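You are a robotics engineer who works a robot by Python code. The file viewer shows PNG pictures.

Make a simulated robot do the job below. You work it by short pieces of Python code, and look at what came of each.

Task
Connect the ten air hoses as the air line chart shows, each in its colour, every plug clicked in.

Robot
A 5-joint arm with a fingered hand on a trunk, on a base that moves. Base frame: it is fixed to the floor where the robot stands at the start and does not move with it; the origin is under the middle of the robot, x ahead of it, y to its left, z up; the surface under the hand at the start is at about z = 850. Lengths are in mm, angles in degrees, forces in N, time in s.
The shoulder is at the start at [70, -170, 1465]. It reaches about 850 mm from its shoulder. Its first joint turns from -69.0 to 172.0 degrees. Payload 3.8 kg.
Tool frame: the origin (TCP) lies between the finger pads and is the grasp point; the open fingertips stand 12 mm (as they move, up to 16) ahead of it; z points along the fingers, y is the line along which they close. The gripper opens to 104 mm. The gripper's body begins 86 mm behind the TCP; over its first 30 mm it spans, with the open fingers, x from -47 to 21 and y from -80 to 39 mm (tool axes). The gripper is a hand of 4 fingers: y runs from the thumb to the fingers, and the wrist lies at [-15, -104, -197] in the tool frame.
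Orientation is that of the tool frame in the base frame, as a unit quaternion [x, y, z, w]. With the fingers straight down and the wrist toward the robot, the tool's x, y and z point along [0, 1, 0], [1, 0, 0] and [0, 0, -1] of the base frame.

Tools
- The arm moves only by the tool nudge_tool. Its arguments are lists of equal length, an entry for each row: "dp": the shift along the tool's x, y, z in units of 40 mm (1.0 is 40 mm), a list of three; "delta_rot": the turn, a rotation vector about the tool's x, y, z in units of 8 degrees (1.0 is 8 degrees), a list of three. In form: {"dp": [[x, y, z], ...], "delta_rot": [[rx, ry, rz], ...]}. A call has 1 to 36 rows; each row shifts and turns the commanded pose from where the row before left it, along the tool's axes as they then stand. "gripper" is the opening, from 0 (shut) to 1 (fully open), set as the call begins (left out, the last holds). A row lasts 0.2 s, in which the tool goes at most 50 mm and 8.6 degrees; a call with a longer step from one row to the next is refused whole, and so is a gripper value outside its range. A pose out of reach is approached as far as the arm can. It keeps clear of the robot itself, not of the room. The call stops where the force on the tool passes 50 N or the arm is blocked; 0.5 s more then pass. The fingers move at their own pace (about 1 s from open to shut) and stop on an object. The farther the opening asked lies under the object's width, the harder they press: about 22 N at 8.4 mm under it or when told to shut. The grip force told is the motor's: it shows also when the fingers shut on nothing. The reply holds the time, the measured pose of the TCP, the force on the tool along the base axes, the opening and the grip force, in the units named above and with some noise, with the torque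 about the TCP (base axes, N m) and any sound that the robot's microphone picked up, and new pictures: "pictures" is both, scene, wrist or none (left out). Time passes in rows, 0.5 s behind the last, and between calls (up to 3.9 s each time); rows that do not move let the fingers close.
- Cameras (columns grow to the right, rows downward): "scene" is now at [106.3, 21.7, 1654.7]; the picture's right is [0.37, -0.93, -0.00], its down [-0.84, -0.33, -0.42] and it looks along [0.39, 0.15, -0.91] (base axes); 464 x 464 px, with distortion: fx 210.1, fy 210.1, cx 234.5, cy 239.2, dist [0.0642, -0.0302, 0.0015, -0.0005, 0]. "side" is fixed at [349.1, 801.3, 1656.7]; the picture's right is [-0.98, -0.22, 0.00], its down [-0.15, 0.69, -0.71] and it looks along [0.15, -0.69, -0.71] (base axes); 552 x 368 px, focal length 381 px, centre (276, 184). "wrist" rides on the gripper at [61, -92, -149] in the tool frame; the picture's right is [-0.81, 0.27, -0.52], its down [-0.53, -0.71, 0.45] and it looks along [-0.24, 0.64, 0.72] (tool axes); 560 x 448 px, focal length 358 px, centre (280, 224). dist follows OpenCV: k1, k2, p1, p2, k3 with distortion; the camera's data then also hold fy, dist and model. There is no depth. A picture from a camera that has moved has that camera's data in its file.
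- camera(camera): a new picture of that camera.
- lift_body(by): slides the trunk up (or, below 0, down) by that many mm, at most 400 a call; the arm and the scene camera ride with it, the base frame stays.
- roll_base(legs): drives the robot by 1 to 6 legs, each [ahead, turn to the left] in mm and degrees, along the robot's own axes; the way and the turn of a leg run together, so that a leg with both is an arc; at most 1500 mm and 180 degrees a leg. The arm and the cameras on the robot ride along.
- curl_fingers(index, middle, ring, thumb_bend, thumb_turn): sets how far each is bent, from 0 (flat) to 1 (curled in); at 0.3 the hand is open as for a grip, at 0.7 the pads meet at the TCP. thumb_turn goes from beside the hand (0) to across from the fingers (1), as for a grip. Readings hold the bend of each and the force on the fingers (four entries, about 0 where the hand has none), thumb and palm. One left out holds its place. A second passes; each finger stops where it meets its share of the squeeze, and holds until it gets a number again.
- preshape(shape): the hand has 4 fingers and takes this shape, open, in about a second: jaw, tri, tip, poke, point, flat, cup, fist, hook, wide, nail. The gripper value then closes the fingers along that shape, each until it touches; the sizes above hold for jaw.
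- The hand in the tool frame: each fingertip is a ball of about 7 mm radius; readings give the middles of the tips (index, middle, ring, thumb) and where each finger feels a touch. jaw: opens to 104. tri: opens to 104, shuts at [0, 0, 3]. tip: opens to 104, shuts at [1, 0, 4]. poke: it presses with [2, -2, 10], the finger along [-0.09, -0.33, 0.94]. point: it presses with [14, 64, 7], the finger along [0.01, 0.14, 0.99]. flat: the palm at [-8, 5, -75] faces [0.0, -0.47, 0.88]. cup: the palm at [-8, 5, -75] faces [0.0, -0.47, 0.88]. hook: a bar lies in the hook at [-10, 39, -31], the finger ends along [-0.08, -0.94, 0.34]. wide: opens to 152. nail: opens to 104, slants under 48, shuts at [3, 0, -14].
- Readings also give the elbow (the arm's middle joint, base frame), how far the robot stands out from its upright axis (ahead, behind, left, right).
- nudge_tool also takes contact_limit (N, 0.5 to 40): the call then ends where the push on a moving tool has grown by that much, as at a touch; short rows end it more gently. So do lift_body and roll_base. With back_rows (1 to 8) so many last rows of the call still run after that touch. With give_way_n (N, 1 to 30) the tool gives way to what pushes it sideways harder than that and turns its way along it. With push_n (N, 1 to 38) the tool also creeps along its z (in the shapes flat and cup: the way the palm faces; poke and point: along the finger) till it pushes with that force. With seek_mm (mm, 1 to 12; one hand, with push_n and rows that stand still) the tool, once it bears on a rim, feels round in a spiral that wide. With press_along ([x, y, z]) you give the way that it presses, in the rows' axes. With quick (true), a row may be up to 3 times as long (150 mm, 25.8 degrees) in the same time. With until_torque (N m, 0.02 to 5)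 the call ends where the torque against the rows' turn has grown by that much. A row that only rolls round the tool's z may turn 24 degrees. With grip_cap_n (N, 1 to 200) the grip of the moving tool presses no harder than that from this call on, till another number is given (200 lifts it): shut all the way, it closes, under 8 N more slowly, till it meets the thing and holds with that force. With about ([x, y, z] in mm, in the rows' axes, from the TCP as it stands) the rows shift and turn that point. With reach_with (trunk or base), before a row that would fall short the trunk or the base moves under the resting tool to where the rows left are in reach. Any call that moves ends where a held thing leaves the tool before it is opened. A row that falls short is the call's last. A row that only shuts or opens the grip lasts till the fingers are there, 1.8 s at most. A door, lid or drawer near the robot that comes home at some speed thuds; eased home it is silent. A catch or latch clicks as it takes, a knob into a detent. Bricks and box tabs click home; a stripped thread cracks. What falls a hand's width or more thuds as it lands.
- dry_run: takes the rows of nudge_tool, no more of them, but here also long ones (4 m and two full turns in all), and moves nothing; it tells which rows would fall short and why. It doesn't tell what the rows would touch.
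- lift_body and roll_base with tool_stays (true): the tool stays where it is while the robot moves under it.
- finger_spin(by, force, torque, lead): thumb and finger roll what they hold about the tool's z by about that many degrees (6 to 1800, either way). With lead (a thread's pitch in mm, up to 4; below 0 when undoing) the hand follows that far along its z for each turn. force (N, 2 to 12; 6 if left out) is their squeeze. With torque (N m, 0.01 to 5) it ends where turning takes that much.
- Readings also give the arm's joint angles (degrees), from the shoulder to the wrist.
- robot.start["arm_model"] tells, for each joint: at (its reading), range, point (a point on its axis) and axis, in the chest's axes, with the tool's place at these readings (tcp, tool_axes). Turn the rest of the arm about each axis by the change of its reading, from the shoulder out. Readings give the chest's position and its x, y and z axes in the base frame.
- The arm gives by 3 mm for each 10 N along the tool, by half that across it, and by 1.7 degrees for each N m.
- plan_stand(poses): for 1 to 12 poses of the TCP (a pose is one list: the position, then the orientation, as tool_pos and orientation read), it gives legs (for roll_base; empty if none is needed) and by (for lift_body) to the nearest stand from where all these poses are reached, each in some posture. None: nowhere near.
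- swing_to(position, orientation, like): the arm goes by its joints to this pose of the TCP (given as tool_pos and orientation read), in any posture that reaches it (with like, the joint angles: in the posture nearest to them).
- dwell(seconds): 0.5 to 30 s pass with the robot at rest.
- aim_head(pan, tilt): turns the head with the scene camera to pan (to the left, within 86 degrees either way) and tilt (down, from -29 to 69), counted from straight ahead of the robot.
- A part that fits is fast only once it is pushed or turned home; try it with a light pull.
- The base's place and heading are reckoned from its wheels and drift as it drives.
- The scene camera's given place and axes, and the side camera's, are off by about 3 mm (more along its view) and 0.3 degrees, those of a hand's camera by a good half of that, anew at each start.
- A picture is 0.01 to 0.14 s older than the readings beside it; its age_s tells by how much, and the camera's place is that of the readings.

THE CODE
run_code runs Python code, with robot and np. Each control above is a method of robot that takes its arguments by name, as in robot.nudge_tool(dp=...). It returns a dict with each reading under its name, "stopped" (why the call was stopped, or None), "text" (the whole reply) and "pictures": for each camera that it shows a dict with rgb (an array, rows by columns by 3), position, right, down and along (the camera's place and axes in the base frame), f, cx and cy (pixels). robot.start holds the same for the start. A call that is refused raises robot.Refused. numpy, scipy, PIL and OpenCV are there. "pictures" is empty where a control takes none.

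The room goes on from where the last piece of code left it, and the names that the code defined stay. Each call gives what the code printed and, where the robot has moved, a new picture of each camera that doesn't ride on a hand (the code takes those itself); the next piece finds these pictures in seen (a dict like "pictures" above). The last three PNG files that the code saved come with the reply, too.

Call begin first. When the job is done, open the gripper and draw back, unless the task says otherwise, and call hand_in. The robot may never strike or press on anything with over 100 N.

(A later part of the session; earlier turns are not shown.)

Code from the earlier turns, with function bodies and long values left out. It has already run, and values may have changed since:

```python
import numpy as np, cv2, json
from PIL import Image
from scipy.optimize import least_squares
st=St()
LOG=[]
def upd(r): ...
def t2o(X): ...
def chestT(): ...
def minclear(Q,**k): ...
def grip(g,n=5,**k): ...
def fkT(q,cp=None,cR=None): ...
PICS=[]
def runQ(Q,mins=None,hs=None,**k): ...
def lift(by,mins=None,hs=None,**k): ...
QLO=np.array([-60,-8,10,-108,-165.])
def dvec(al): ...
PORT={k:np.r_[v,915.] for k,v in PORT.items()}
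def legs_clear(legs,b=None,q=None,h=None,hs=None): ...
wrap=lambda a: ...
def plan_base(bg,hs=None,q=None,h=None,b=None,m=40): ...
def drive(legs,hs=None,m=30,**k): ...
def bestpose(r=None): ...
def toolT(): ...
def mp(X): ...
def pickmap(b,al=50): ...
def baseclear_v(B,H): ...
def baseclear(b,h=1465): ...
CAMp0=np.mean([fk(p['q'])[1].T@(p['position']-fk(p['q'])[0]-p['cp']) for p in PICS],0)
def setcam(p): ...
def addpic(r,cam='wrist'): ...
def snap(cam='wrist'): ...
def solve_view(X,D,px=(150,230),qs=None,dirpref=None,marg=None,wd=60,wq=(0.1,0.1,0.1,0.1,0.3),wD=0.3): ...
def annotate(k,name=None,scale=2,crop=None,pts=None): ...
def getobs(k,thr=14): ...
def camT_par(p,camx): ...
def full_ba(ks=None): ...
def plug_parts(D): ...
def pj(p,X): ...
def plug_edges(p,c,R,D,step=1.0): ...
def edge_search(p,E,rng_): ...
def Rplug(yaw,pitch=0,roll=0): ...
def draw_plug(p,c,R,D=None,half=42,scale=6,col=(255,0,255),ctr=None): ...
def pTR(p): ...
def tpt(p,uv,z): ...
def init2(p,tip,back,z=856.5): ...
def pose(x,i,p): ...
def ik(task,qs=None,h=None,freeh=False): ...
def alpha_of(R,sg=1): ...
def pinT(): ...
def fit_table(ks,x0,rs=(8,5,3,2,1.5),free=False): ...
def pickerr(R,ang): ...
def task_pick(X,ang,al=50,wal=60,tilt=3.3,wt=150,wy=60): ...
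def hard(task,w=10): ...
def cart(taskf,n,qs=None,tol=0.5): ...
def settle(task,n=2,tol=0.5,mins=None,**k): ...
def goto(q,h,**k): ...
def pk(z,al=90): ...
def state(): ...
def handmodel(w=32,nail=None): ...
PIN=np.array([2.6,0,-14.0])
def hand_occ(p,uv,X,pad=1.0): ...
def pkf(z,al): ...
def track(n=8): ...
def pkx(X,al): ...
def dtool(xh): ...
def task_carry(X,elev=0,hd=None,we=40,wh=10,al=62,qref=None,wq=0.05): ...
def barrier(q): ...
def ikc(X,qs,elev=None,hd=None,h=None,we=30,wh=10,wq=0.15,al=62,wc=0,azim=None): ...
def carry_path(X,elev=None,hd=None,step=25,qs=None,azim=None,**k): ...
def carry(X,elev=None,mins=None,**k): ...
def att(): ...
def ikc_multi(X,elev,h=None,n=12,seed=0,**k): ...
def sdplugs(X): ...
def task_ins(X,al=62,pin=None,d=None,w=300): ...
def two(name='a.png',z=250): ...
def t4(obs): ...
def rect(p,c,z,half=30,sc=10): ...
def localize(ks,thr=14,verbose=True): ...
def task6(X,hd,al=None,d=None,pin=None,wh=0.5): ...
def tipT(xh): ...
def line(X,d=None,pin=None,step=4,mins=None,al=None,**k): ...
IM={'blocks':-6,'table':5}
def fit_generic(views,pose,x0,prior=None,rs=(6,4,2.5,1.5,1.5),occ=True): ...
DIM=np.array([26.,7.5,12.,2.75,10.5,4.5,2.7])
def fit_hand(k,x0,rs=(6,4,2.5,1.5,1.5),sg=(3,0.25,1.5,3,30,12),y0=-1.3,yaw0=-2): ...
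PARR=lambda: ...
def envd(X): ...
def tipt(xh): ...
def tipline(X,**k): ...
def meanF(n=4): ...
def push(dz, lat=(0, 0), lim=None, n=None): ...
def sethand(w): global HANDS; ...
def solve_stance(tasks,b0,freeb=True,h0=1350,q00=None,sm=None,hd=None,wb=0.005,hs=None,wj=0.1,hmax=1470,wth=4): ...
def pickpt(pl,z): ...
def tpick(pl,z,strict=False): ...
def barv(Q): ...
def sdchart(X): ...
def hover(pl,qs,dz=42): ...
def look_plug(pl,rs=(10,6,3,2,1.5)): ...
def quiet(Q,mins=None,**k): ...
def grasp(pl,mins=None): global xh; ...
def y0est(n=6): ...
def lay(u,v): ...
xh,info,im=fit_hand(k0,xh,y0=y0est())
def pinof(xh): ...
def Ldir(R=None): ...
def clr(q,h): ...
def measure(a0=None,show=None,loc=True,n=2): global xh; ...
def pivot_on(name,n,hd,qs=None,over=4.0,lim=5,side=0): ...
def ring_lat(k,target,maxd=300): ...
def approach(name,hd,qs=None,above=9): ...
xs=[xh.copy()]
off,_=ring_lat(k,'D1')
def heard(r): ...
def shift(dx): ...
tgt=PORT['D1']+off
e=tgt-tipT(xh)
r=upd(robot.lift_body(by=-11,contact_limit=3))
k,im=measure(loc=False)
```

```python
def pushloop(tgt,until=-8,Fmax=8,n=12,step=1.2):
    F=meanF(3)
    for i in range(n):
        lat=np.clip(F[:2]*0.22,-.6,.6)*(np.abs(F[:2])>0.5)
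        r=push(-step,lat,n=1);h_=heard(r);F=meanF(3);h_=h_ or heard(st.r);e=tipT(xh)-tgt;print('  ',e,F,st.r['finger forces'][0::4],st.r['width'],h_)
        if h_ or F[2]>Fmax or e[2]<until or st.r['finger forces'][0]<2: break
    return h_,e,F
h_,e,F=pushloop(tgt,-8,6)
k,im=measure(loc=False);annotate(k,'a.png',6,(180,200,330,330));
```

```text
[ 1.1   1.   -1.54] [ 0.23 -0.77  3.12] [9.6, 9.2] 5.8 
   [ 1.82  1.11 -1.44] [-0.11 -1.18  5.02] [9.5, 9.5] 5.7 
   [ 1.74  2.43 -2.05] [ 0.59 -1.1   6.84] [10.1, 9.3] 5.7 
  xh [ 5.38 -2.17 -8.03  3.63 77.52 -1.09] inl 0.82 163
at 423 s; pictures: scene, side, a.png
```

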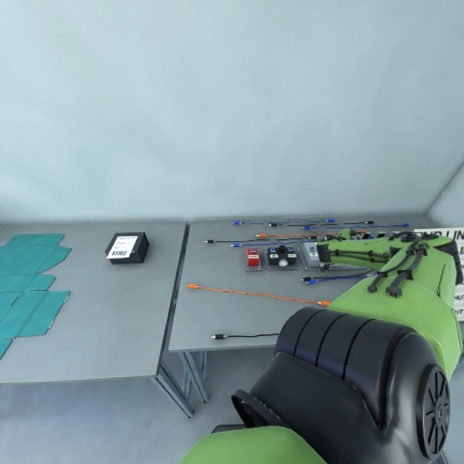

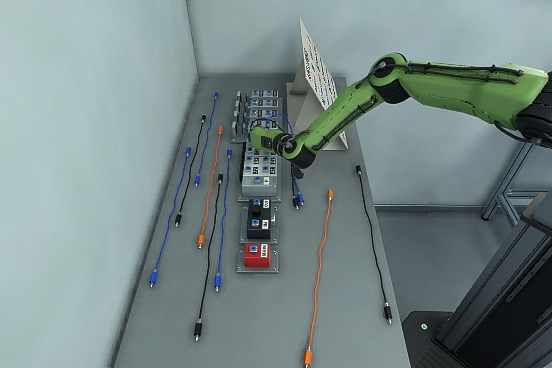

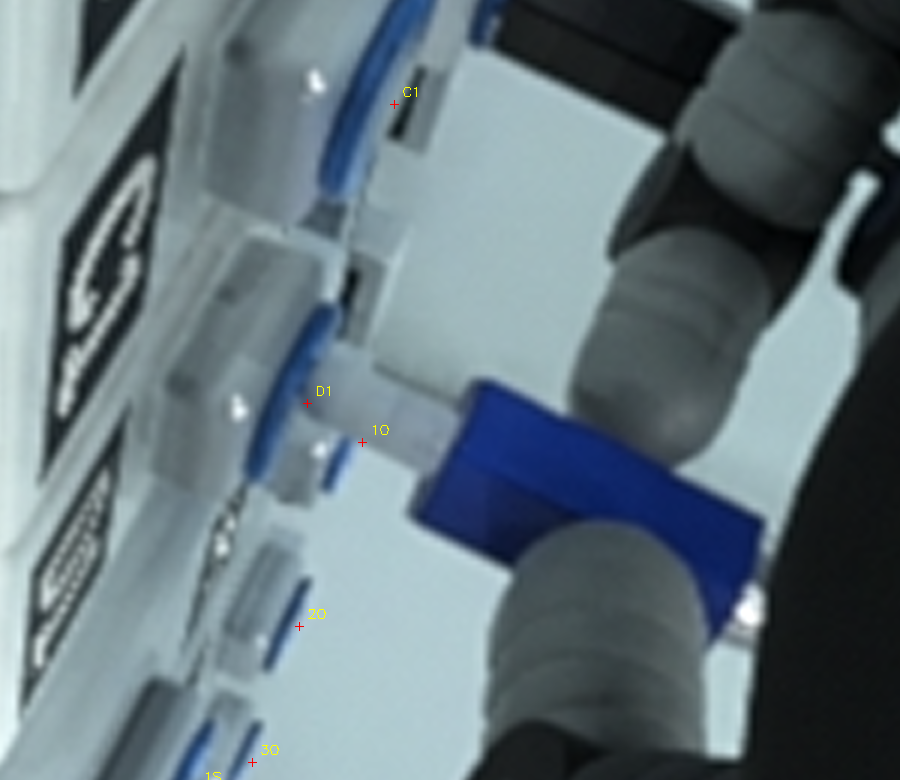

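```python
def viewdir():
    p,R=toolT();v=R@(tipt(xh)-CAMp0);v[2]=0;v/=np.linalg.norm(v);return v,np.array([-v[1],v[0],0])
def place(X,tol=0.35,n=3):
    for i in range(n):
        e=X-tipT(xh);R=toolT()[1];tl=np.degrees(np.arccos(-(R@dtool(xh))[2]))
        if np.linalg.norm(e[:2])<tol and abs(e[2])<1 and tl<1.5: break
        p,Rf=fkT(st.q);Xf=p+Rf@tipt(xh)+e*(1 if i==0 else 0.8)
        quiet(cart(lambda s:task_ins(Xf,d=dtool(xh),pin=tipt(xh),w=60),1),IM)
    return X-tipT(xh)
def touchdown(depth=7,lim=2.5):
    z=tipT(xh)[2]-PORT['A1'][2];r=upd(robot.lift_body(by=-float(z+depth),contact_limit=lim));return tipT(xh)[2]-PORT['A1'][2],r['stopped'] is not None
def up(z=3):
    dz=PORT['A1'][2]+z-tipT(xh)[2]
    if dz>0.4: upd(robot.lift_body(by=float(dz)))
up(4);print(meanF());k,im=measure(loc=False);off,_=ring_lat(k,'D1');tgt=PORT['D1']+off;print(tipT(xh)-tgt,viewdir())
print(place(tgt+[0,0,3.5]));k,im=measure(loc=False,show='b.png');off,_=ring_lat(k,'D1');tgt=PORT['D1']+off;print(tipT(xh)-tgt,st.q)
annotate(k,'a.png',6,(180,200,330,330));
```

```text
[-0.05  0.17 -0.33]
  xh [ 5.72 -2.63 -8.31 -1.42 86.38  0.29] inl 0.74 132
  rings [('B1', np.float64(1.0)), ('C1', np.float64(1.0)), ('D1', np.float64(0.99)), ('B2', np.float64(0.99)), ('C2', np.float64(0.98)), ('D2', np.float64(0.95)), ('1S', np.float64(0.96))] off [-1.87 -0.35] res [ 0.34  0.31 -0.16 -0.12 -0.21 -0.09 -0.37]
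[-1.6   4.84  2.29] (array([ 0.48, -0.88,  0.  ]), array([0.88, 0.48, 0.  ]))
[ 0.53 -0.13  0.99]
  xh [ 5.5  -2.88 -8.88  0.93 88.21 -1.41] inl 0.82 130
  rings [('B1', np.float64(1.01)), ('C1', np.float64(0.99)), ('D1', np.float64(0.97)), ('B2', np.float64(0.99)), ('C2', np.float64(0.98)), ('D2', np.float64(0.95)), ('1S', np.float64(0.98)), ('2S', np.float64(0.95))] off [-1.74 -0.13] res [ 0.21  0.19  0.21 -0.16 -0.04 -0.2  -0.54 -0.71]
[0.18 1.08 3.01] [-37.7  72.4  69.5 -67.3  44.2]
at 427 s; pictures: scene, side, b.png, a.png
```

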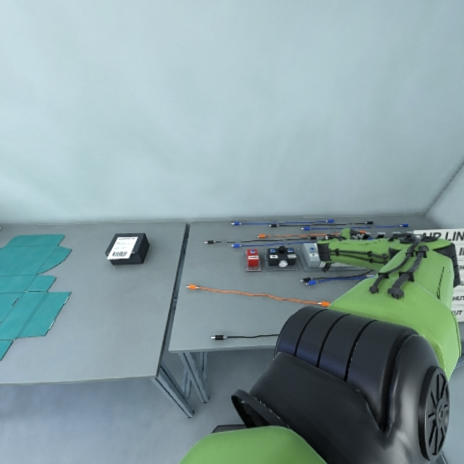

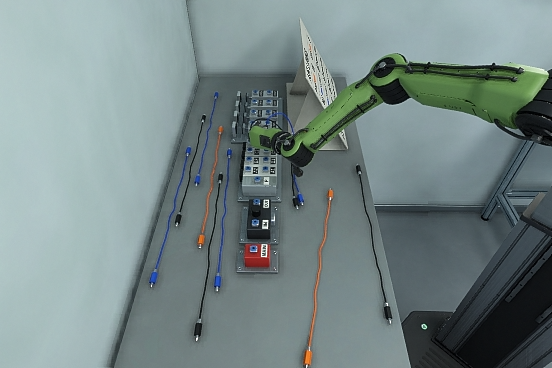

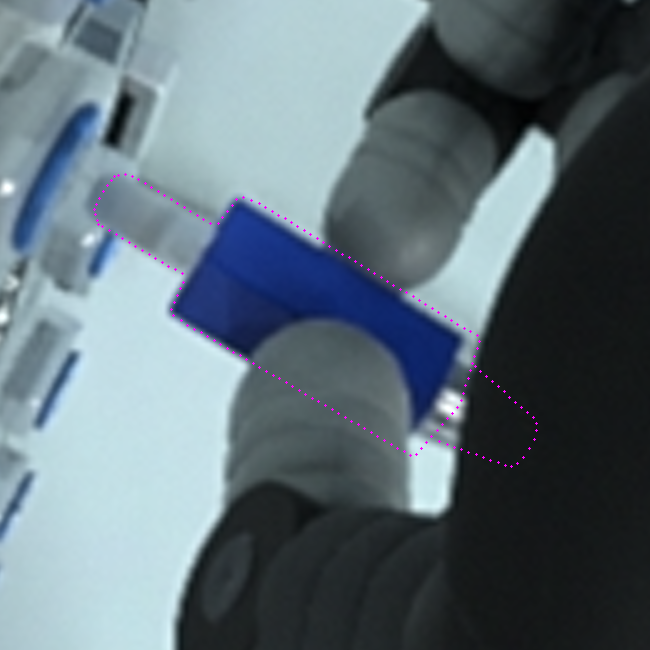

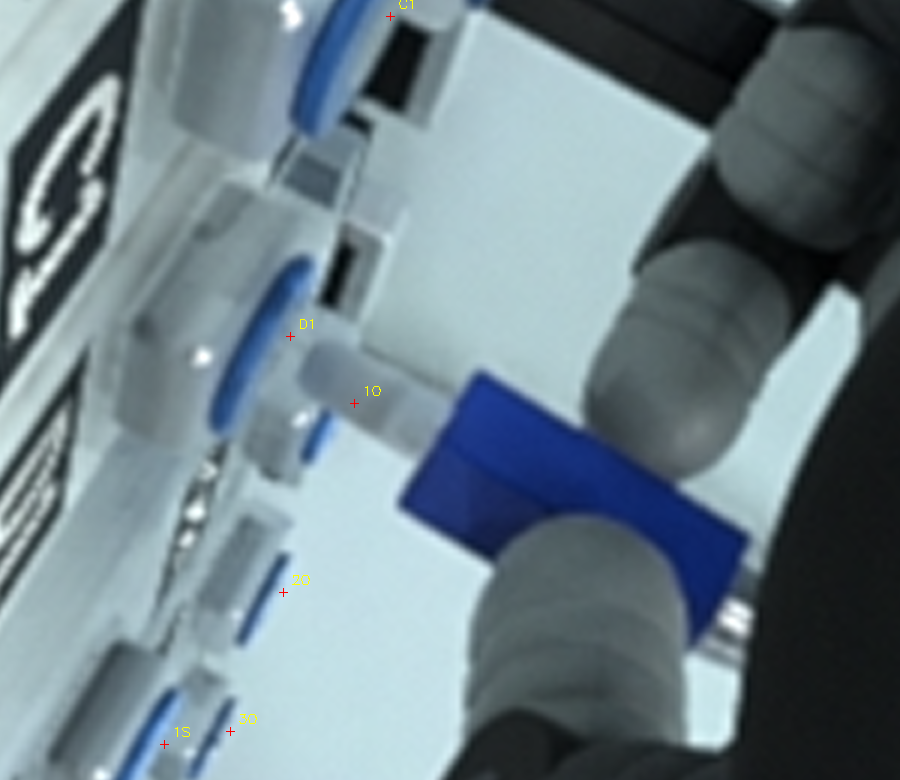

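```python
state();ims=[]
for y0,yw in[(-1,5),(1,10),(-2,12),(0,0)]:
    x_,info,im=fit_hand(k,[5,y0,-6,yw,80,0],sg=(5,5,30,30,30,12),y0=y0,yaw0=yw);print(x_,info);ims.append(im)
Image.fromarray(np.vstack([np.hstack(ims[:2]),np.hstack(ims[2:])])).save('b.png')
for l in LOG[-70::6]: print(l['time_s'],l['width'],l.get('touch'),l['fingertips'][0],l['fingertips'][3])
```

```text
pin [ 549.34 -218.09  940.63] F [0.1, -0.3, 0.2] [0.33, -0.11, -0.02] w 5.8 ff 10.1 [9.7, 0.0, 0.0, 0.0, 9.3, 0.1] tips [[4.5, 7.8, -13.6], [4.8, -14.6, -14.0]] touch [[2.6, 4.0, -10.0], None, None, [4.3, -8.9, -9.9]] h 1301.8
[ 4.31  0.55 -3.01  6.47 80.62 -3.81] {'inl': 0.89, 'n': 142, 'sd': array([0.4 , 0.65, 0.97, 1.04, 1.48, 1.48]), 'score': 126}
[ 4.27  0.61 -2.93  6.39 80.71 -3.87] {'inl': 0.88, 'n': 142, 'sd': array([0.4 , 0.65, 0.97, 1.05, 1.49, 1.51]), 'score': 125}
[ 4.35  0.48 -3.12  6.55 80.48 -3.88] {'inl': 0.88, 'n': 143, 'sd': array([0.41, 0.67, 0.99, 1.03, 1.47, 1.51]), 'score': 126}
[ 5.36 -0.7  -5.    6.59 80.54 -4.39] {'inl': 0.92, 'n': 168, 'sd': array([0.27, 0.36, 0.55, 1.11, 1.7 , 1.57]), 'score': 154}
338.5 25.2 [None, [-6.3, 1.1, -25.2], None, None] [1.7, 20.4, -13.0] [1.6, -20.9, -15.4]
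347.3 24.9 None [1.7, 20.4, -13.0] [1.6, -20.9, -15.4]
356.6 24.9 None [1.7, 20.4, -13.0] [1.6, -20.9, -15.4]
365.1 8.4 [[3.2, 4.5, -13.2], None, None, [3.4, -8.3, -12.9]] [2.9, 10.0, -14.0] [1.7, -14.3, -15.1]
377.2 8.2 [[3.3, 6.1, -13.7], None, None, [3.0, -8.1, -12.8]] [2.9, 10.0, -14.0] [2.5, -11.9, -15.3]
386.4 7.3 [[5.1, 5.7, -14.4], None, None, [4.5, -9.4, -13.4]] [5.7, 10.6, -13.0] [3.9, -14.3, -15.3]
397.4 7.8 [[4.2, 5.1, -13.6], None, None, [2.9, -8.1, -13.0]] [4.0, 8.9, -13.8] [3.5, -13.9, -15.4]
407.4 7.6 [[4.2, 6.1, -10.1], None, None, [3.8, -9.2, -9.8]] [2.6, 10.1, -13.6] [2.1, -13.4, -14.3]
413.9 5.8 [[5.4, 5.2, -7.8], None, None, [4.6, -8.5, -10.9]] [4.1, 8.9, -13.8] [3.4, -13.1, -14.9]
418.9 5.8 [[4.5, 4.4, -9.6], None, None, [4.1, -8.0, -10.7]] [4.1, 8.9, -13.8] [4.3, -13.7, -15.0]
422.5 5.7 [[4.2, 4.1, -8.7], None, None, [3.1, -8.2, -10.1]] [4.1, 8.9, -13.8] [2.3, -14.3, -15.3]
426.2 5.5 [[5.2, 4.1, -9.8], None, None, [3.8, -9.0, -9.8]] [5.2, 7.3, -14.0] [3.5, -14.0, -15.1]
at 427 s; pictures: b.png
```

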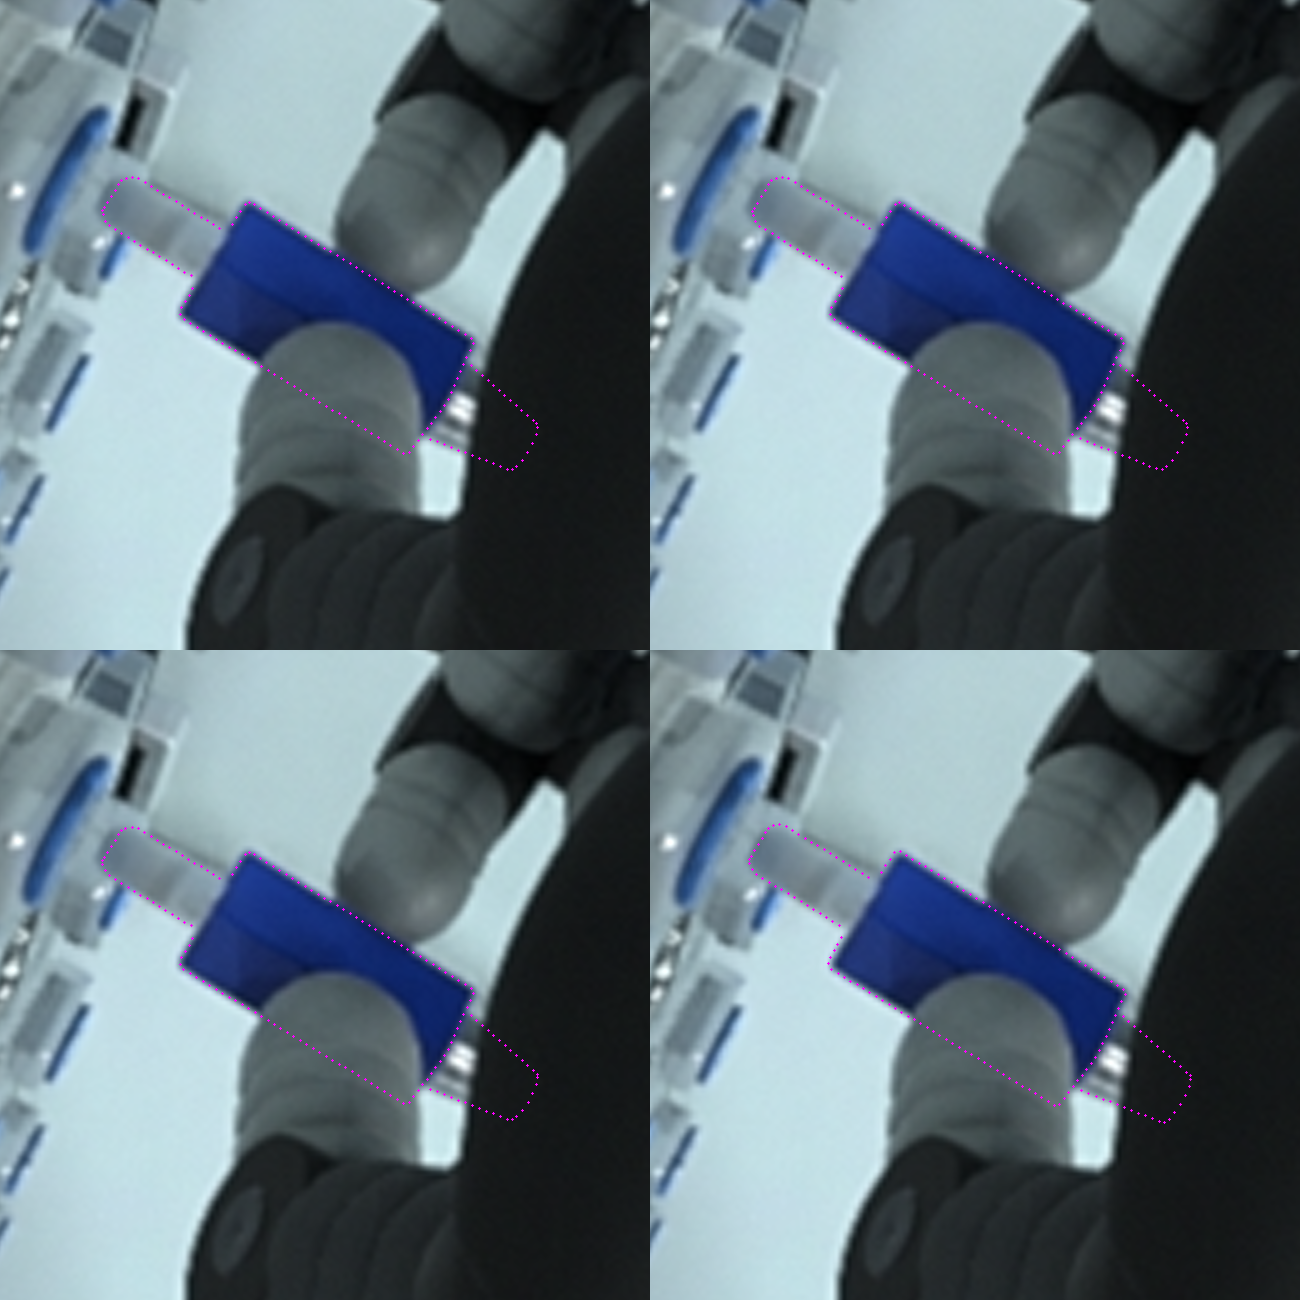

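```python
def fit_hand(k,x0,rs=(6,4,2.5,1.5,1.5),sg=(3,0.12,6,6,30,12,0.02,0.25),y0=-1.3,yaw0=0):
    p=PICS[k]
    def pose(x,i,p): return p['bp']+p['bR']@x[:3],p['bR']@Rplug(0,-(90-x[4]),0)@Rplug(x[3],0,x[5]),DIM*(1+x[6])+x[7]*np.array([2,1,0,0,0,0,0])
    x0=np.r_[x0[:6],0,0].astype(float);xp=x0.copy();xp[1]=y0;xp[2]=-12;xp[3]=yaw0
    def prior(x):
        e=x-xp;e[1]=pinof(x)[1]-y0;return 0.7*e/sg
    x,info=fit_generic([(p,0)],pose,x0,prior=prior,rs=rs);info['sc']=x[6:].round(3)
    return x[:6],info,draw_plug(p,*pose(x,0,p),half=65,scale=5)
for kk in range(len(PICS)-5,len(PICS)):
    o=max([fit_hand(kk,[6,-2,-7.5,yw,78,0],y0=-2.2) for yw in(0,6)],key=lambda o:o[1]['score']);print(kk,o[0],o[1],tipt(o[0]))
xh=o[0];Image.fromarray(o[2]).save('a.png');print(y0est(),tipT(xh)-tgt,toolT()[1]@dtool(xh))
```

```text
52 [ 6.57 -2.12 -8.26  0.96 77.11  0.14] {'inl': 0.99, 'n': 167, 'sd': array([0.14, 0.14, 0.31, 0.85, 1.19, 1.56, 0.01, 0.09]), 'score': 165, 'sc': array([ 0.01, -0.27])} [30.93 -1.7  -2.68]
53 [ 6.8  -2.08 -8.21  1.42 81.46 -0.15] {'inl': 0.95, 'n': 148, 'sd': array([0.15, 0.16, 0.35, 1.17, 1.65, 1.7 , 0.01, 0.09]), 'score': 140, 'sc': array([-0.01, -0.24])} [31.52 -1.46 -4.5 ]
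54 [ 5.45 -2.16 -8.32  0.69 81.34 -1.16] {'inl': 0.96, 'n': 161, 'sd': array([0.14, 0.14, 0.32, 1.14, 1.62, 1.66, 0.01, 0.09]), 'score': 155, 'sc': array([-0.  , -0.28])} [30.17 -1.86 -4.55]
55 [ 6.28 -1.92 -6.77  3.39 79.34 -1.32] {'inl': 0.95, 'n': 162, 'sd': array([0.15, 0.14, 0.32, 0.94, 1.34, 1.62, 0.01, 0.09]), 'score': 154, 'sc': array([ 0.01, -0.3 ])} [30.8  -0.44 -2.15]
56 [ 5.71 -1.68 -6.53  7.2  79.47 -3.11] {'inl': 0.92, 'n': 167, 'sd': array([0.12, 0.14, 0.29, 0.87, 1.24, 1.47, 0.01, 0.09]), 'score': 153, 'sc': array([ 0.  , -0.23])} [30.1   1.45 -2.  ]
-2.5458333333333334 [ 3.73 -5.07  1.43] [ 0.05  0.08 -1.  ]
at 427 s; pictures: a.png
```

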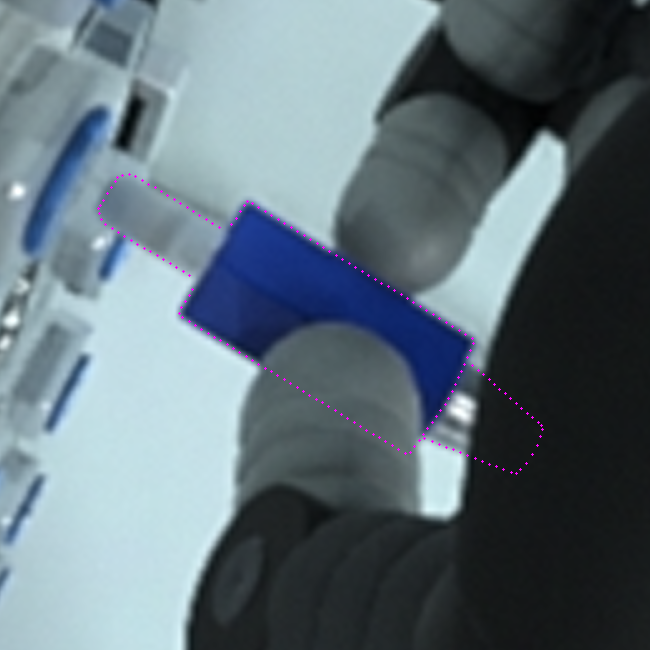

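```python
def measure(a0=None,show=None,loc=False,yaws=None):
    global xh
    k=snap()
    if loc: localize([k],verbose=False)
    best=None
    for a in ([xh[4]] if a0 is None else np.atleast_1d(a0)):
      for yw in ([xh[3]] if yaws is None else yaws):
        pn=pinof(xh);x0=xh.copy();x0[4]=a;x0[3]=yw;x0[:3]=pn+dtool(x0)*((xh[:3]-pn)@dtool(xh))
        o=fit_hand(k,x0,y0=y0est(10))
        if best is None or o[1]['score']>best[1]['score']: best=o
    xh,info,im=best;print('  xh',xh,'inl',info['inl'],info['n'],info['sc'],'tip',tipt(xh))
    if show: Image.fromarray(im).save(show)
    return k,im
def ring_off(k,name):
    import io,contextlib
    with contextlib.redirect_stdout(io.StringIO()): off,o=ring_lat(k,name)
    print('  rings',len(o),off);return np.zeros(3) if off is None else off
def findhole(name,pattern=((0,0),(1.3,0),(-1.3,0),(2.6,0),(-2.6,0))):
    for a,b in pattern:
        up(3.5)
        for j in range(2):
            k,im=measure();tgt=PORT[name]+ring_off(k,name);v,w=viewdir();X=tgt+a*v+b*w+[0,0,3.5];e=X-tipT(xh)
            if np.linalg.norm(e[:2])<0.45 and (toolT()[1]@dtool(xh))[2]<-0.9993: break
            e=place(X)
        z,hit=touchdown();print(' try',a,b,'resid',e[:2],'z',round(z,2),hit)
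        if z<-2.6: return True,tgt
        r=push(-1.2,n=1);F=meanF(3);z=tipT(xh)[2]-tgt[2];print('   then',round(z,2),F)
        if z<-3.2: return True,tgt
    return False,tgt
ok,tgt=findhole('D1',((0,0),(1.3,0),(-1.3,0)));state();k=snap();annotate(k,'a.png',6,(180,200,330,330));
```

```text
xh [ 5.93 -1.93 -6.9   7.6  79.16 -2.79] inl 0.93 166 [ 0.01 -0.28] tip [30.27  1.38 -2.24]
  rings 8 [-1.64 -0.29  0.  ]
  xh [ 5.99 -1.75 -7.52  5.99 79.15  0.94] inl 0.95 163 [ 0.   -0.24] tip [30.41  0.86 -2.84]
  rings 8 [-1.27 -0.34  0.  ]
 try 0 0 resid [-0.58  0.05] z -5.57 True
  pin [ 549.34 -212.55  933.43] F [-0.3, 0.0, -1.2] None w 6.5 ff 10.1 [10.4, 0.1, 0.0, 0.1, 9.9, 0.1] tips [[2.7, 9.7, -14.0], [1.6, -13.4, -14.9]] touch [[2.8, 5.1, -9.8], None, None, [3.6, -8.3, -9.5]] h 1293.5
at 434 s; pictures: scene, side, a.png
```

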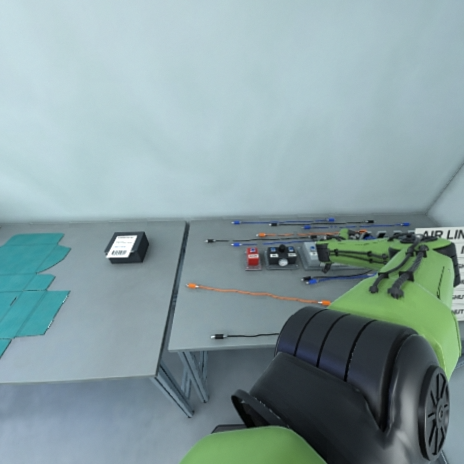

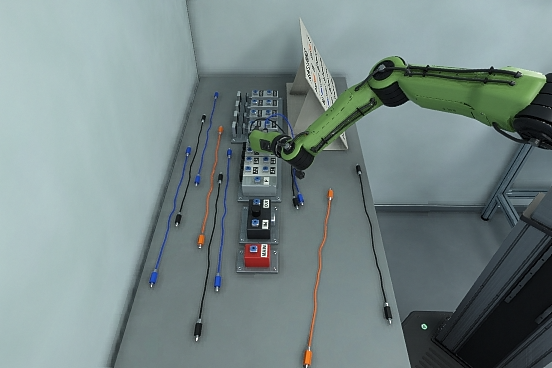

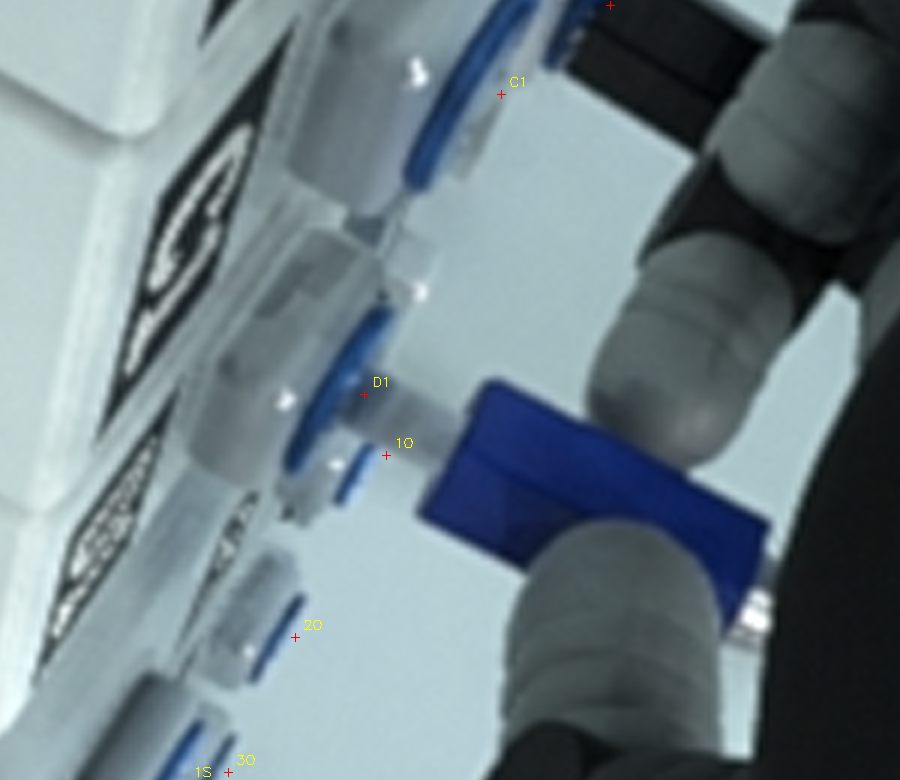

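```python
h_,e,F=pushloop(tgt,-19,13,n=14,step=1.5)
k=snap();annotate(k,'a.png',6,(180,200,330,330));state()
```

```text
[ 2.32 -0.34 -5.54] [-0.17  0.05  1.63] [9.1, 9.4] 6.5 
   [ 2.22  0.1  -6.31] [ 0.41 -0.77  4.13] [9.1, 9.5] 6.6 
   [ 1.81  1.66 -7.47] [ 0.46 -0.96  4.62] [9.3, 9.8] 6.6 
   [ 1.88  1.72 -8.41] [0.41 0.37 6.11] [9.4, 10.0] 6.5 
   [ 1.33  1.5  -9.33] [-0.13  0.06  8.05] [10.7, 11.4] 6.5 
   [  1.22   1.7  -11.64] [-0.02 -0.1   9.06] [9.4, 10.5] 6.8 
   [  1.3    2.17 -12.55] [-0.03 -0.14  8.86] [9.5, 10.5] 6.8 
   [  1.86   3.16 -13.  ] [-1.84  0.47  9.84] [8.5, 12.1] 6.8 
   [  1.21   2.83 -14.76] [-1.94  0.67 10.18] [9.5, 12.8] 6.9 
   [  0.95   3.04 -15.76] [-0.95 -0.28  9.64] [9.8, 12.1] 6.9 
   [  0.71   2.84 -17.  ] [-1.24  1.16 10.85] [10.3, 12.4] 7.0 
   [  0.41   2.99 -17.85] [-0.45  0.47  9.85] [10.4, 12.0] 7.0 
   [ -0.31   3.41 -20.72] [-0.86  0.15  9.94] [10.3, 12.0] 7.0 
  pin [ 548.39 -211.3   918.38] F [-0.8, 0.6, 10.0] [-0.63, 0.23, 10.44] w 7.0 ff 10.3 [10.3, 0.0, 0.0, 0.1, 12.0, 0.0] tips [[3.2, 9.3, -13.6], [3.6, -13.9, -15.5]] touch [[2.9, 3.9, -9.1], None, None, [1.8, -9.0, -10.5]] h 1294.5
at 451 s; pictures: scene, side, a.png
```

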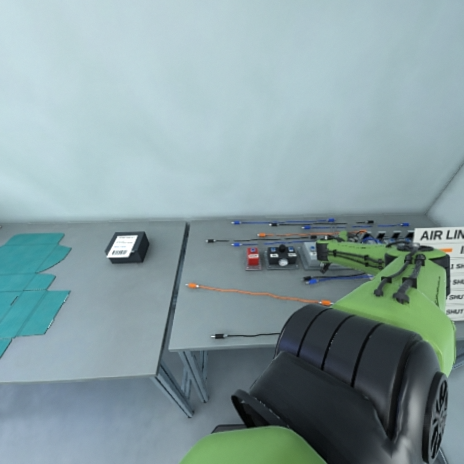

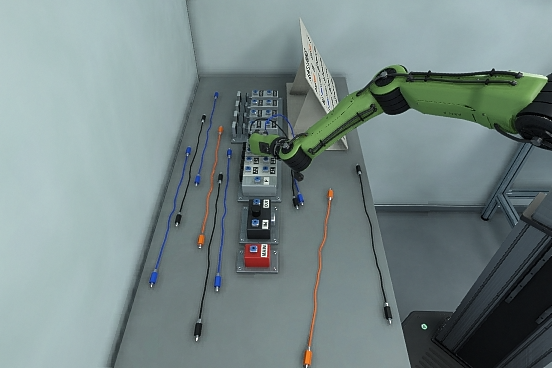

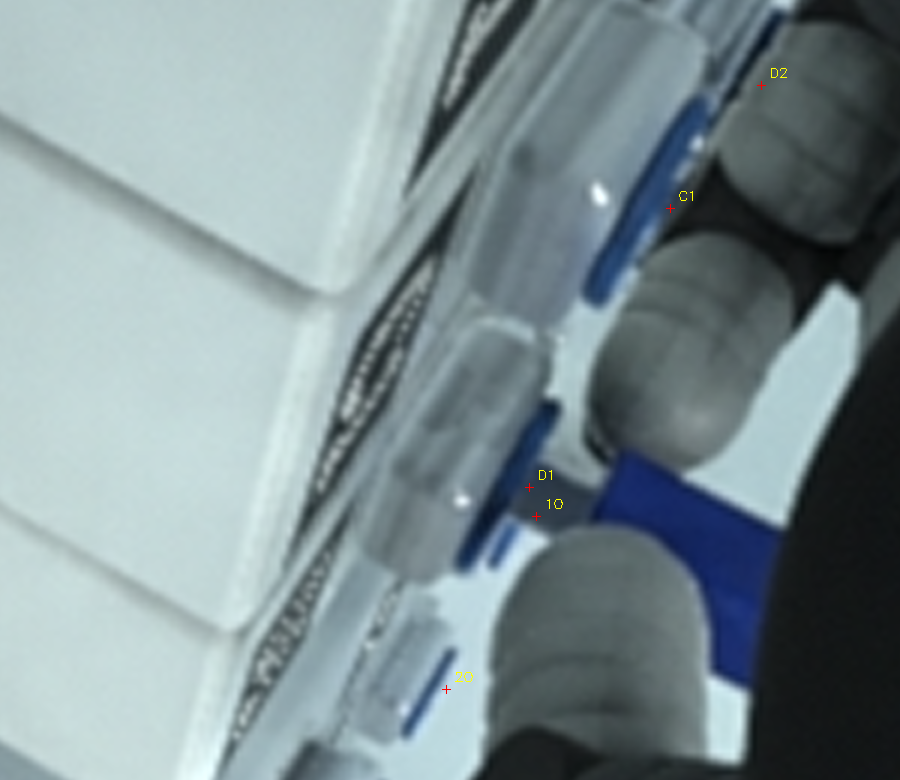

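```python
def regrip(name,off=np.zeros(3),zpin=23,cap=13):
    global xh
    grip(0.22,4);p,R=toolT();d=R.T@[0,0,-1.];d[1]=0;d/=np.linalg.norm(d);al=float(np.clip(np.degrees(np.arctan2(d[0],d[2])),72,85));d=dvec(al)
    pn=np.array([3.0,-0.8,-14.2]);X=PORT[name]+off+[0,0,zpin];p0=p+R@pn
    line(np.r_[p0[:2],X[2]],d=d,pin=pn,step=4);line(X,d=d,pin=pn,step=3);line(X,d=d,pin=pn);p,R=toolT();print(' regrip err',p+R@pn-X)
    k=snap();ia=annotate(k,None,5,(180,200,330,330))
    grip(0,6,grip_cap_n=6);grip(0,4,grip_cap_n=cap);state()
    xh=np.r_[pn+4*d,0,al,0];k=snap();ib=annotate(k,None,5,(180,200,330,330));Image.fromarray(np.hstack([ia,ib])).save('a.png')
push(3,n=2);regrip('D1',tgt-PORT['D1']);print(meanF(),tipT(xh)-tgt)
```

```text
regrip err [-0.13 -0.26  0.7 ]
  pin [ 546.75 -218.03  934.25] F [-1.0, -0.2, 0.3] [0.26, -0.45, -0.28] w 9.0 ff 6.2 [4.8, 0.1, 0.0, 0.0, 5.1, 0.0] tips [[4.1, 10.2, -13.5], [2.3, -14.4, -14.9]] touch [[4.8, 6.9, -15.6], None, None, [3.9, -7.8, -17.0]] h 1293.9
[-0.45 -0.71  0.4 ] [ 0.89  0.31 -4.56]
at 463 s; pictures: scene, side, a.png
```

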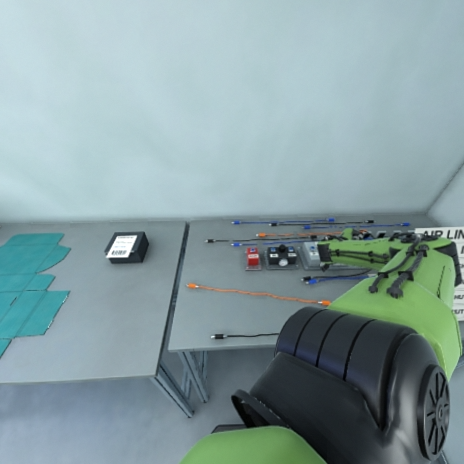

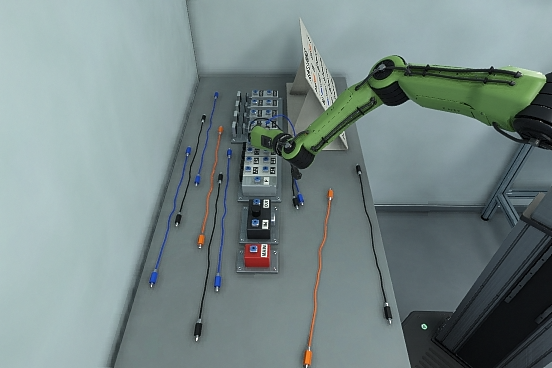

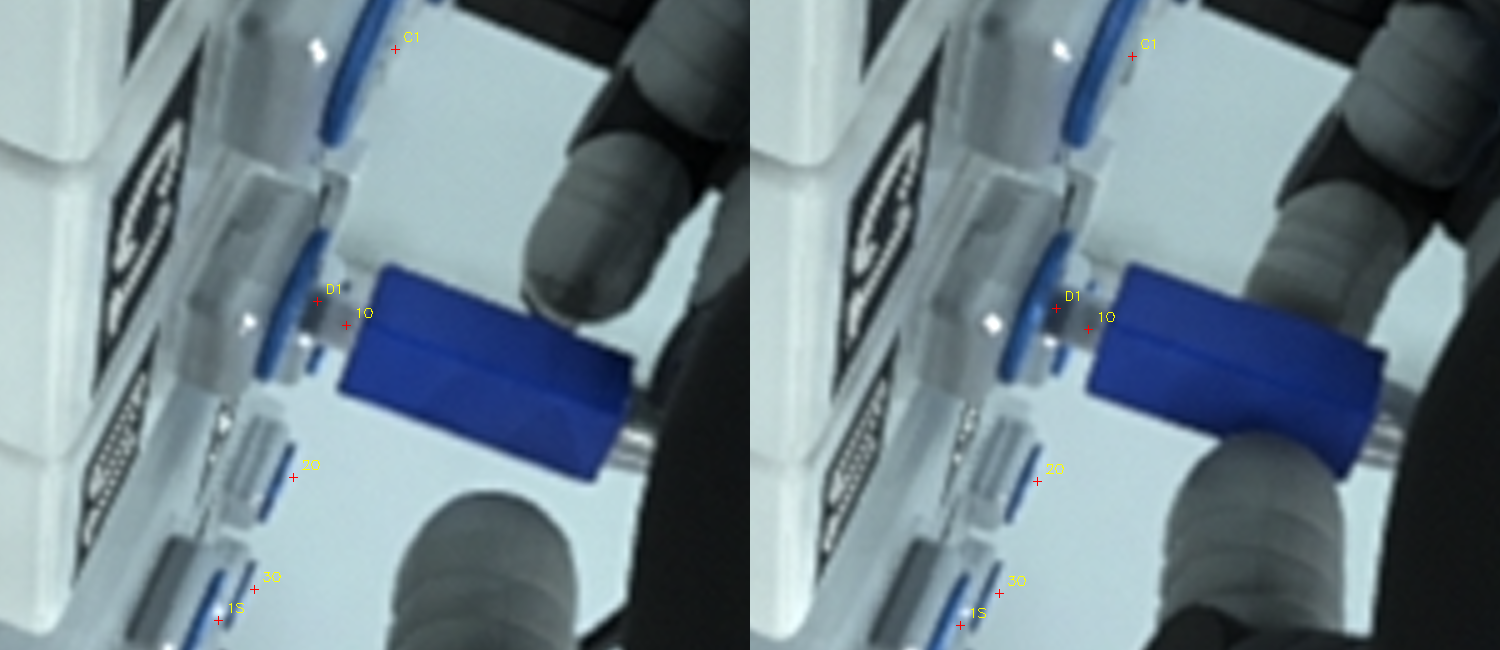

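```python
grip(0.2,3);R=toolT()[1];d=dtool(xh);p0=pinT();line(p0+Ldir()*2.0-[0,0,1],d=d);grip(0,10,grip_cap_n=13);state()
if st.r['finger_force']>9: h_,e,F=pushloop(tgt,-17,16,n=12,step=1.5)
k=snap();annotate(k,'a.png',6,(180,200,330,330));state()
```

```text
pin [ 547.3  -217.46  933.53] F [0.4, -0.3, 1.3] [-0.29, -0.38, 0.81] w 9.2 ff 8.9 [7.2, 0.1, 0.0, 0.1, 7.5, 0.0] tips [[3.0, 11.9, -13.1], [1.7, -13.0, -14.5]] touch [[3.5, 6.4, -15.0], None, None, [2.7, -8.0, -16.4]] h 1293.5
  pin [ 547.27 -217.5   933.53] F [0.0, -0.8, 1.3] [0.0, -0.58, 0.55] w 9.2 ff 8.2 [7.2, 0.0, 0.0, 0.0, 7.6, 0.1] tips [[3.0, 11.9, -13.1], [1.7, -13.0, -14.5]] touch [[4.5, 6.7, -14.8], None, None, [3.3, -8.3, -15.8]] h 1293.5
at 468 s; pictures: scene, side, a.png
```

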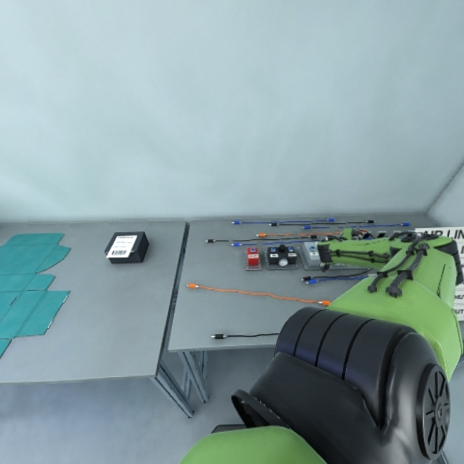

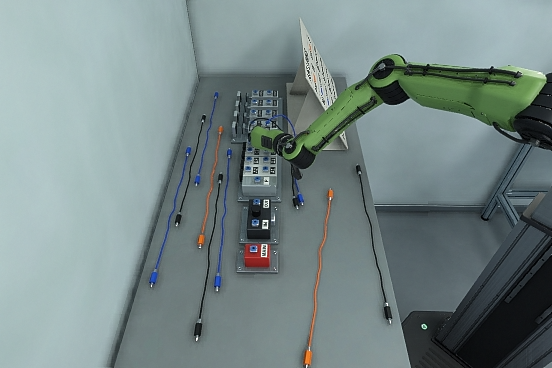

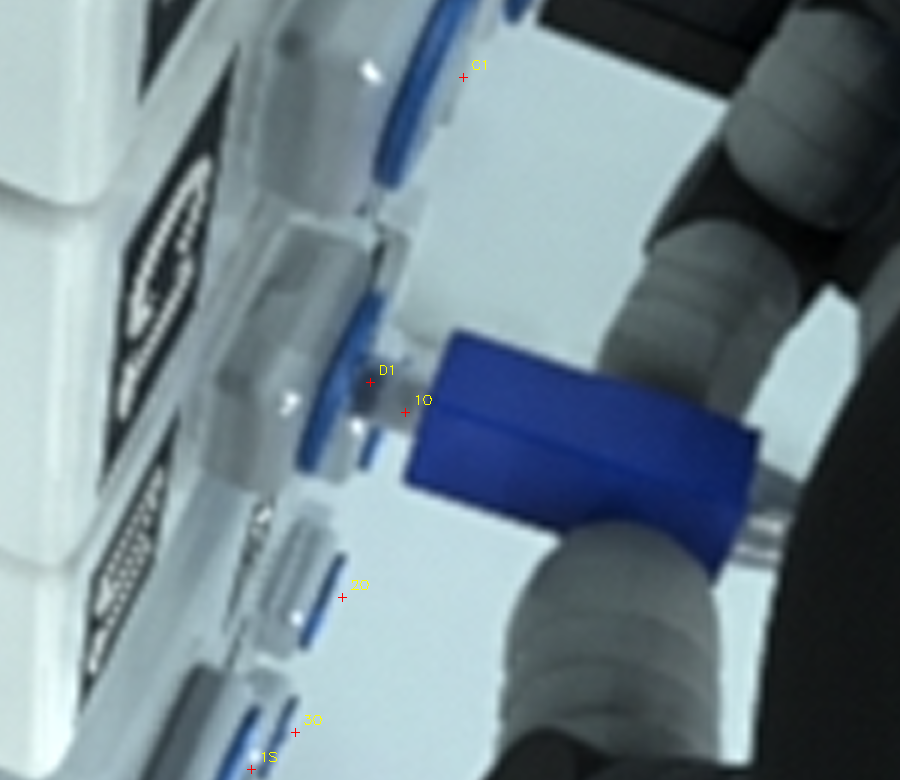

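```python
grip(0,6,grip_cap_n=16);state()
h_,e,F=pushloop(tgt,-17,16,n=12,step=1.5)
k=snap();annotate(k,'a.png',6,(180,200,330,330));state()
```

```text
pin [ 547.28 -217.94  933.64] F [1.3, -1.0, 1.2] [-0.14, -0.63, 1.38] w 9.7 ff 7.4 [6.4, 0.0, 0.1, 0.1, 7.0, 0.0] tips [[2.7, 11.6, -13.5], [2.6, -12.6, -14.5]] touch [[4.6, 6.6, -16.0], None, None, [2.6, -7.9, -15.7]] h 1293.5
   [ 1.45  0.89 -6.02] [ 0.42 -1.3   5.41] [13.3, 13.4] 8.8 
   [ 1.38  0.72 -6.48] [-0.51 -1.67  6.66] [12.9, 13.9] 8.8 
   [ 1.49 -0.22 -6.97] [-0.59 -1.54  9.58] [13.2, 14.8] 8.9 
   [ 1.09  0.55 -7.28] [-0.66 -1.09 12.68] [13.1, 14.8] 8.8 
   [ 0.87  0.43 -9.26] [-1.47 -1.46 16.08] [12.8, 15.2] 8.8 
  pin [ 547.07 -218.41  929.48] F [-0.1, -0.7, 17.0] [-1.43, -1.81, 16.72] w 8.8 ff 16.3 [12.8, 0.0, 0.1, 0.0, 15.2, 0.0] tips [[3.9, 10.2, -14.1], [0.9, -13.1, -16.2]] touch [[4.9, 7.0, -15.6], None, None, [1.6, -9.0, -17.3]] h 1293.2
at 476 s; pictures: scene, side, a.png
```

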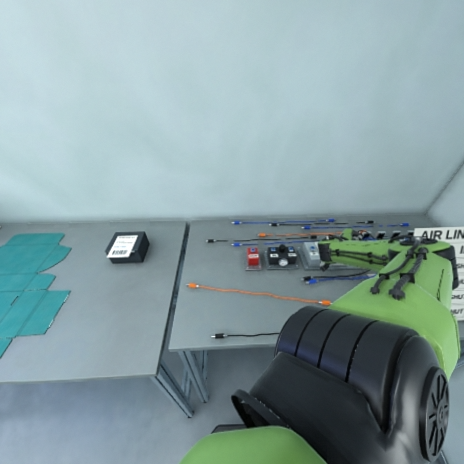

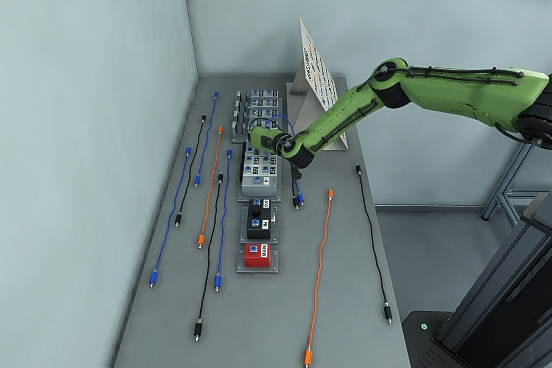

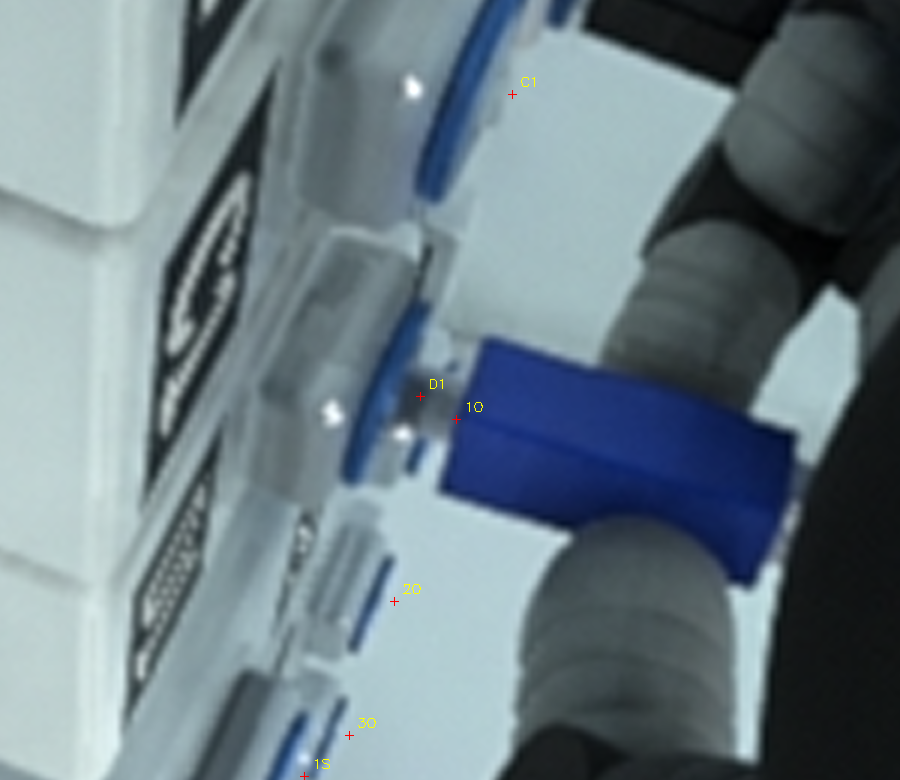

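```python
def lean(name,show=None):
    k,im=measure(show=show,yaws=[xh[3],xh[3]-5]);off=ring_off(k,name);p,R=toolT();d=R@dtool(xh);v,w=viewdir();c=p+R@xh[:3]-PORT[name]-off
    print('  lean: sideways',round(np.degrees(-d@w),1),'along view',round(np.degrees(-d@v),1),'centre',c,'gap',round(c[2]-13,1));return d,c,v,w,k
push(3,n=2);print(meanF())
d,c,v,w,k=lean('D1','b.png')
push(0.01,lat=(w*(d@w)*22)[:2]+np.array([0,-0.6]),n=2);print(meanF())
d,c,v,w,k=lean('D1')
h_,e,F=pushloop(tgt,-18,18,n=10,step=1.5)
k=snap();annotate(k,'a.png',6,(180,200,330,330));state()
```

```text
[-2.88  0.49 10.27]
  xh [  8.03  -1.64 -15.9   -7.05  76.66   1.23] inl 0.71 152 [0.01 0.19] tip [ 32.17  -4.7  -10.18]
  rings 6 [-0.66  0.81  0.  ]
  lean: sideways 4.2 along view 8.8 centre [ 0.65  2.83 16.89] gap 3.9
Traceback (most recent call last):
  File "code94", line 7, in <module>
    push(0.01,lat=(w*(d@w)*22)[:2]+np.array([0,-0.6]),n=2);print(meanF())
    ~~~~^^^^^^^^^^^^^^^^^^^^^^^^^^^^^^^^^^^^^^^^^^^^^^^^^^
  File "code73", line 9, in push
    guard(Q,IM);r=_runQ(Q,**k);ex=[l for l in r['text'].split('\n') if l.split(':')[0] not in KNOWN and not l.startswith('stopped in row')]
    ~~~~~^^^^^^
  File "code14", line 9, in guard
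    if v.min()<lim: raise Exception(f'guard {k} {v.min():.1f} start {v[0]:.1f}')
                    ^^^^^^^^^^^^^^^^^^^^^^^^^^^^^^^^^^^^^^^^^^^^^^^^^^^^^^^^^^^^
Exception: guard blocks -6.3 start -4.4
at 478 s; pictures: scene, side, b.png
```

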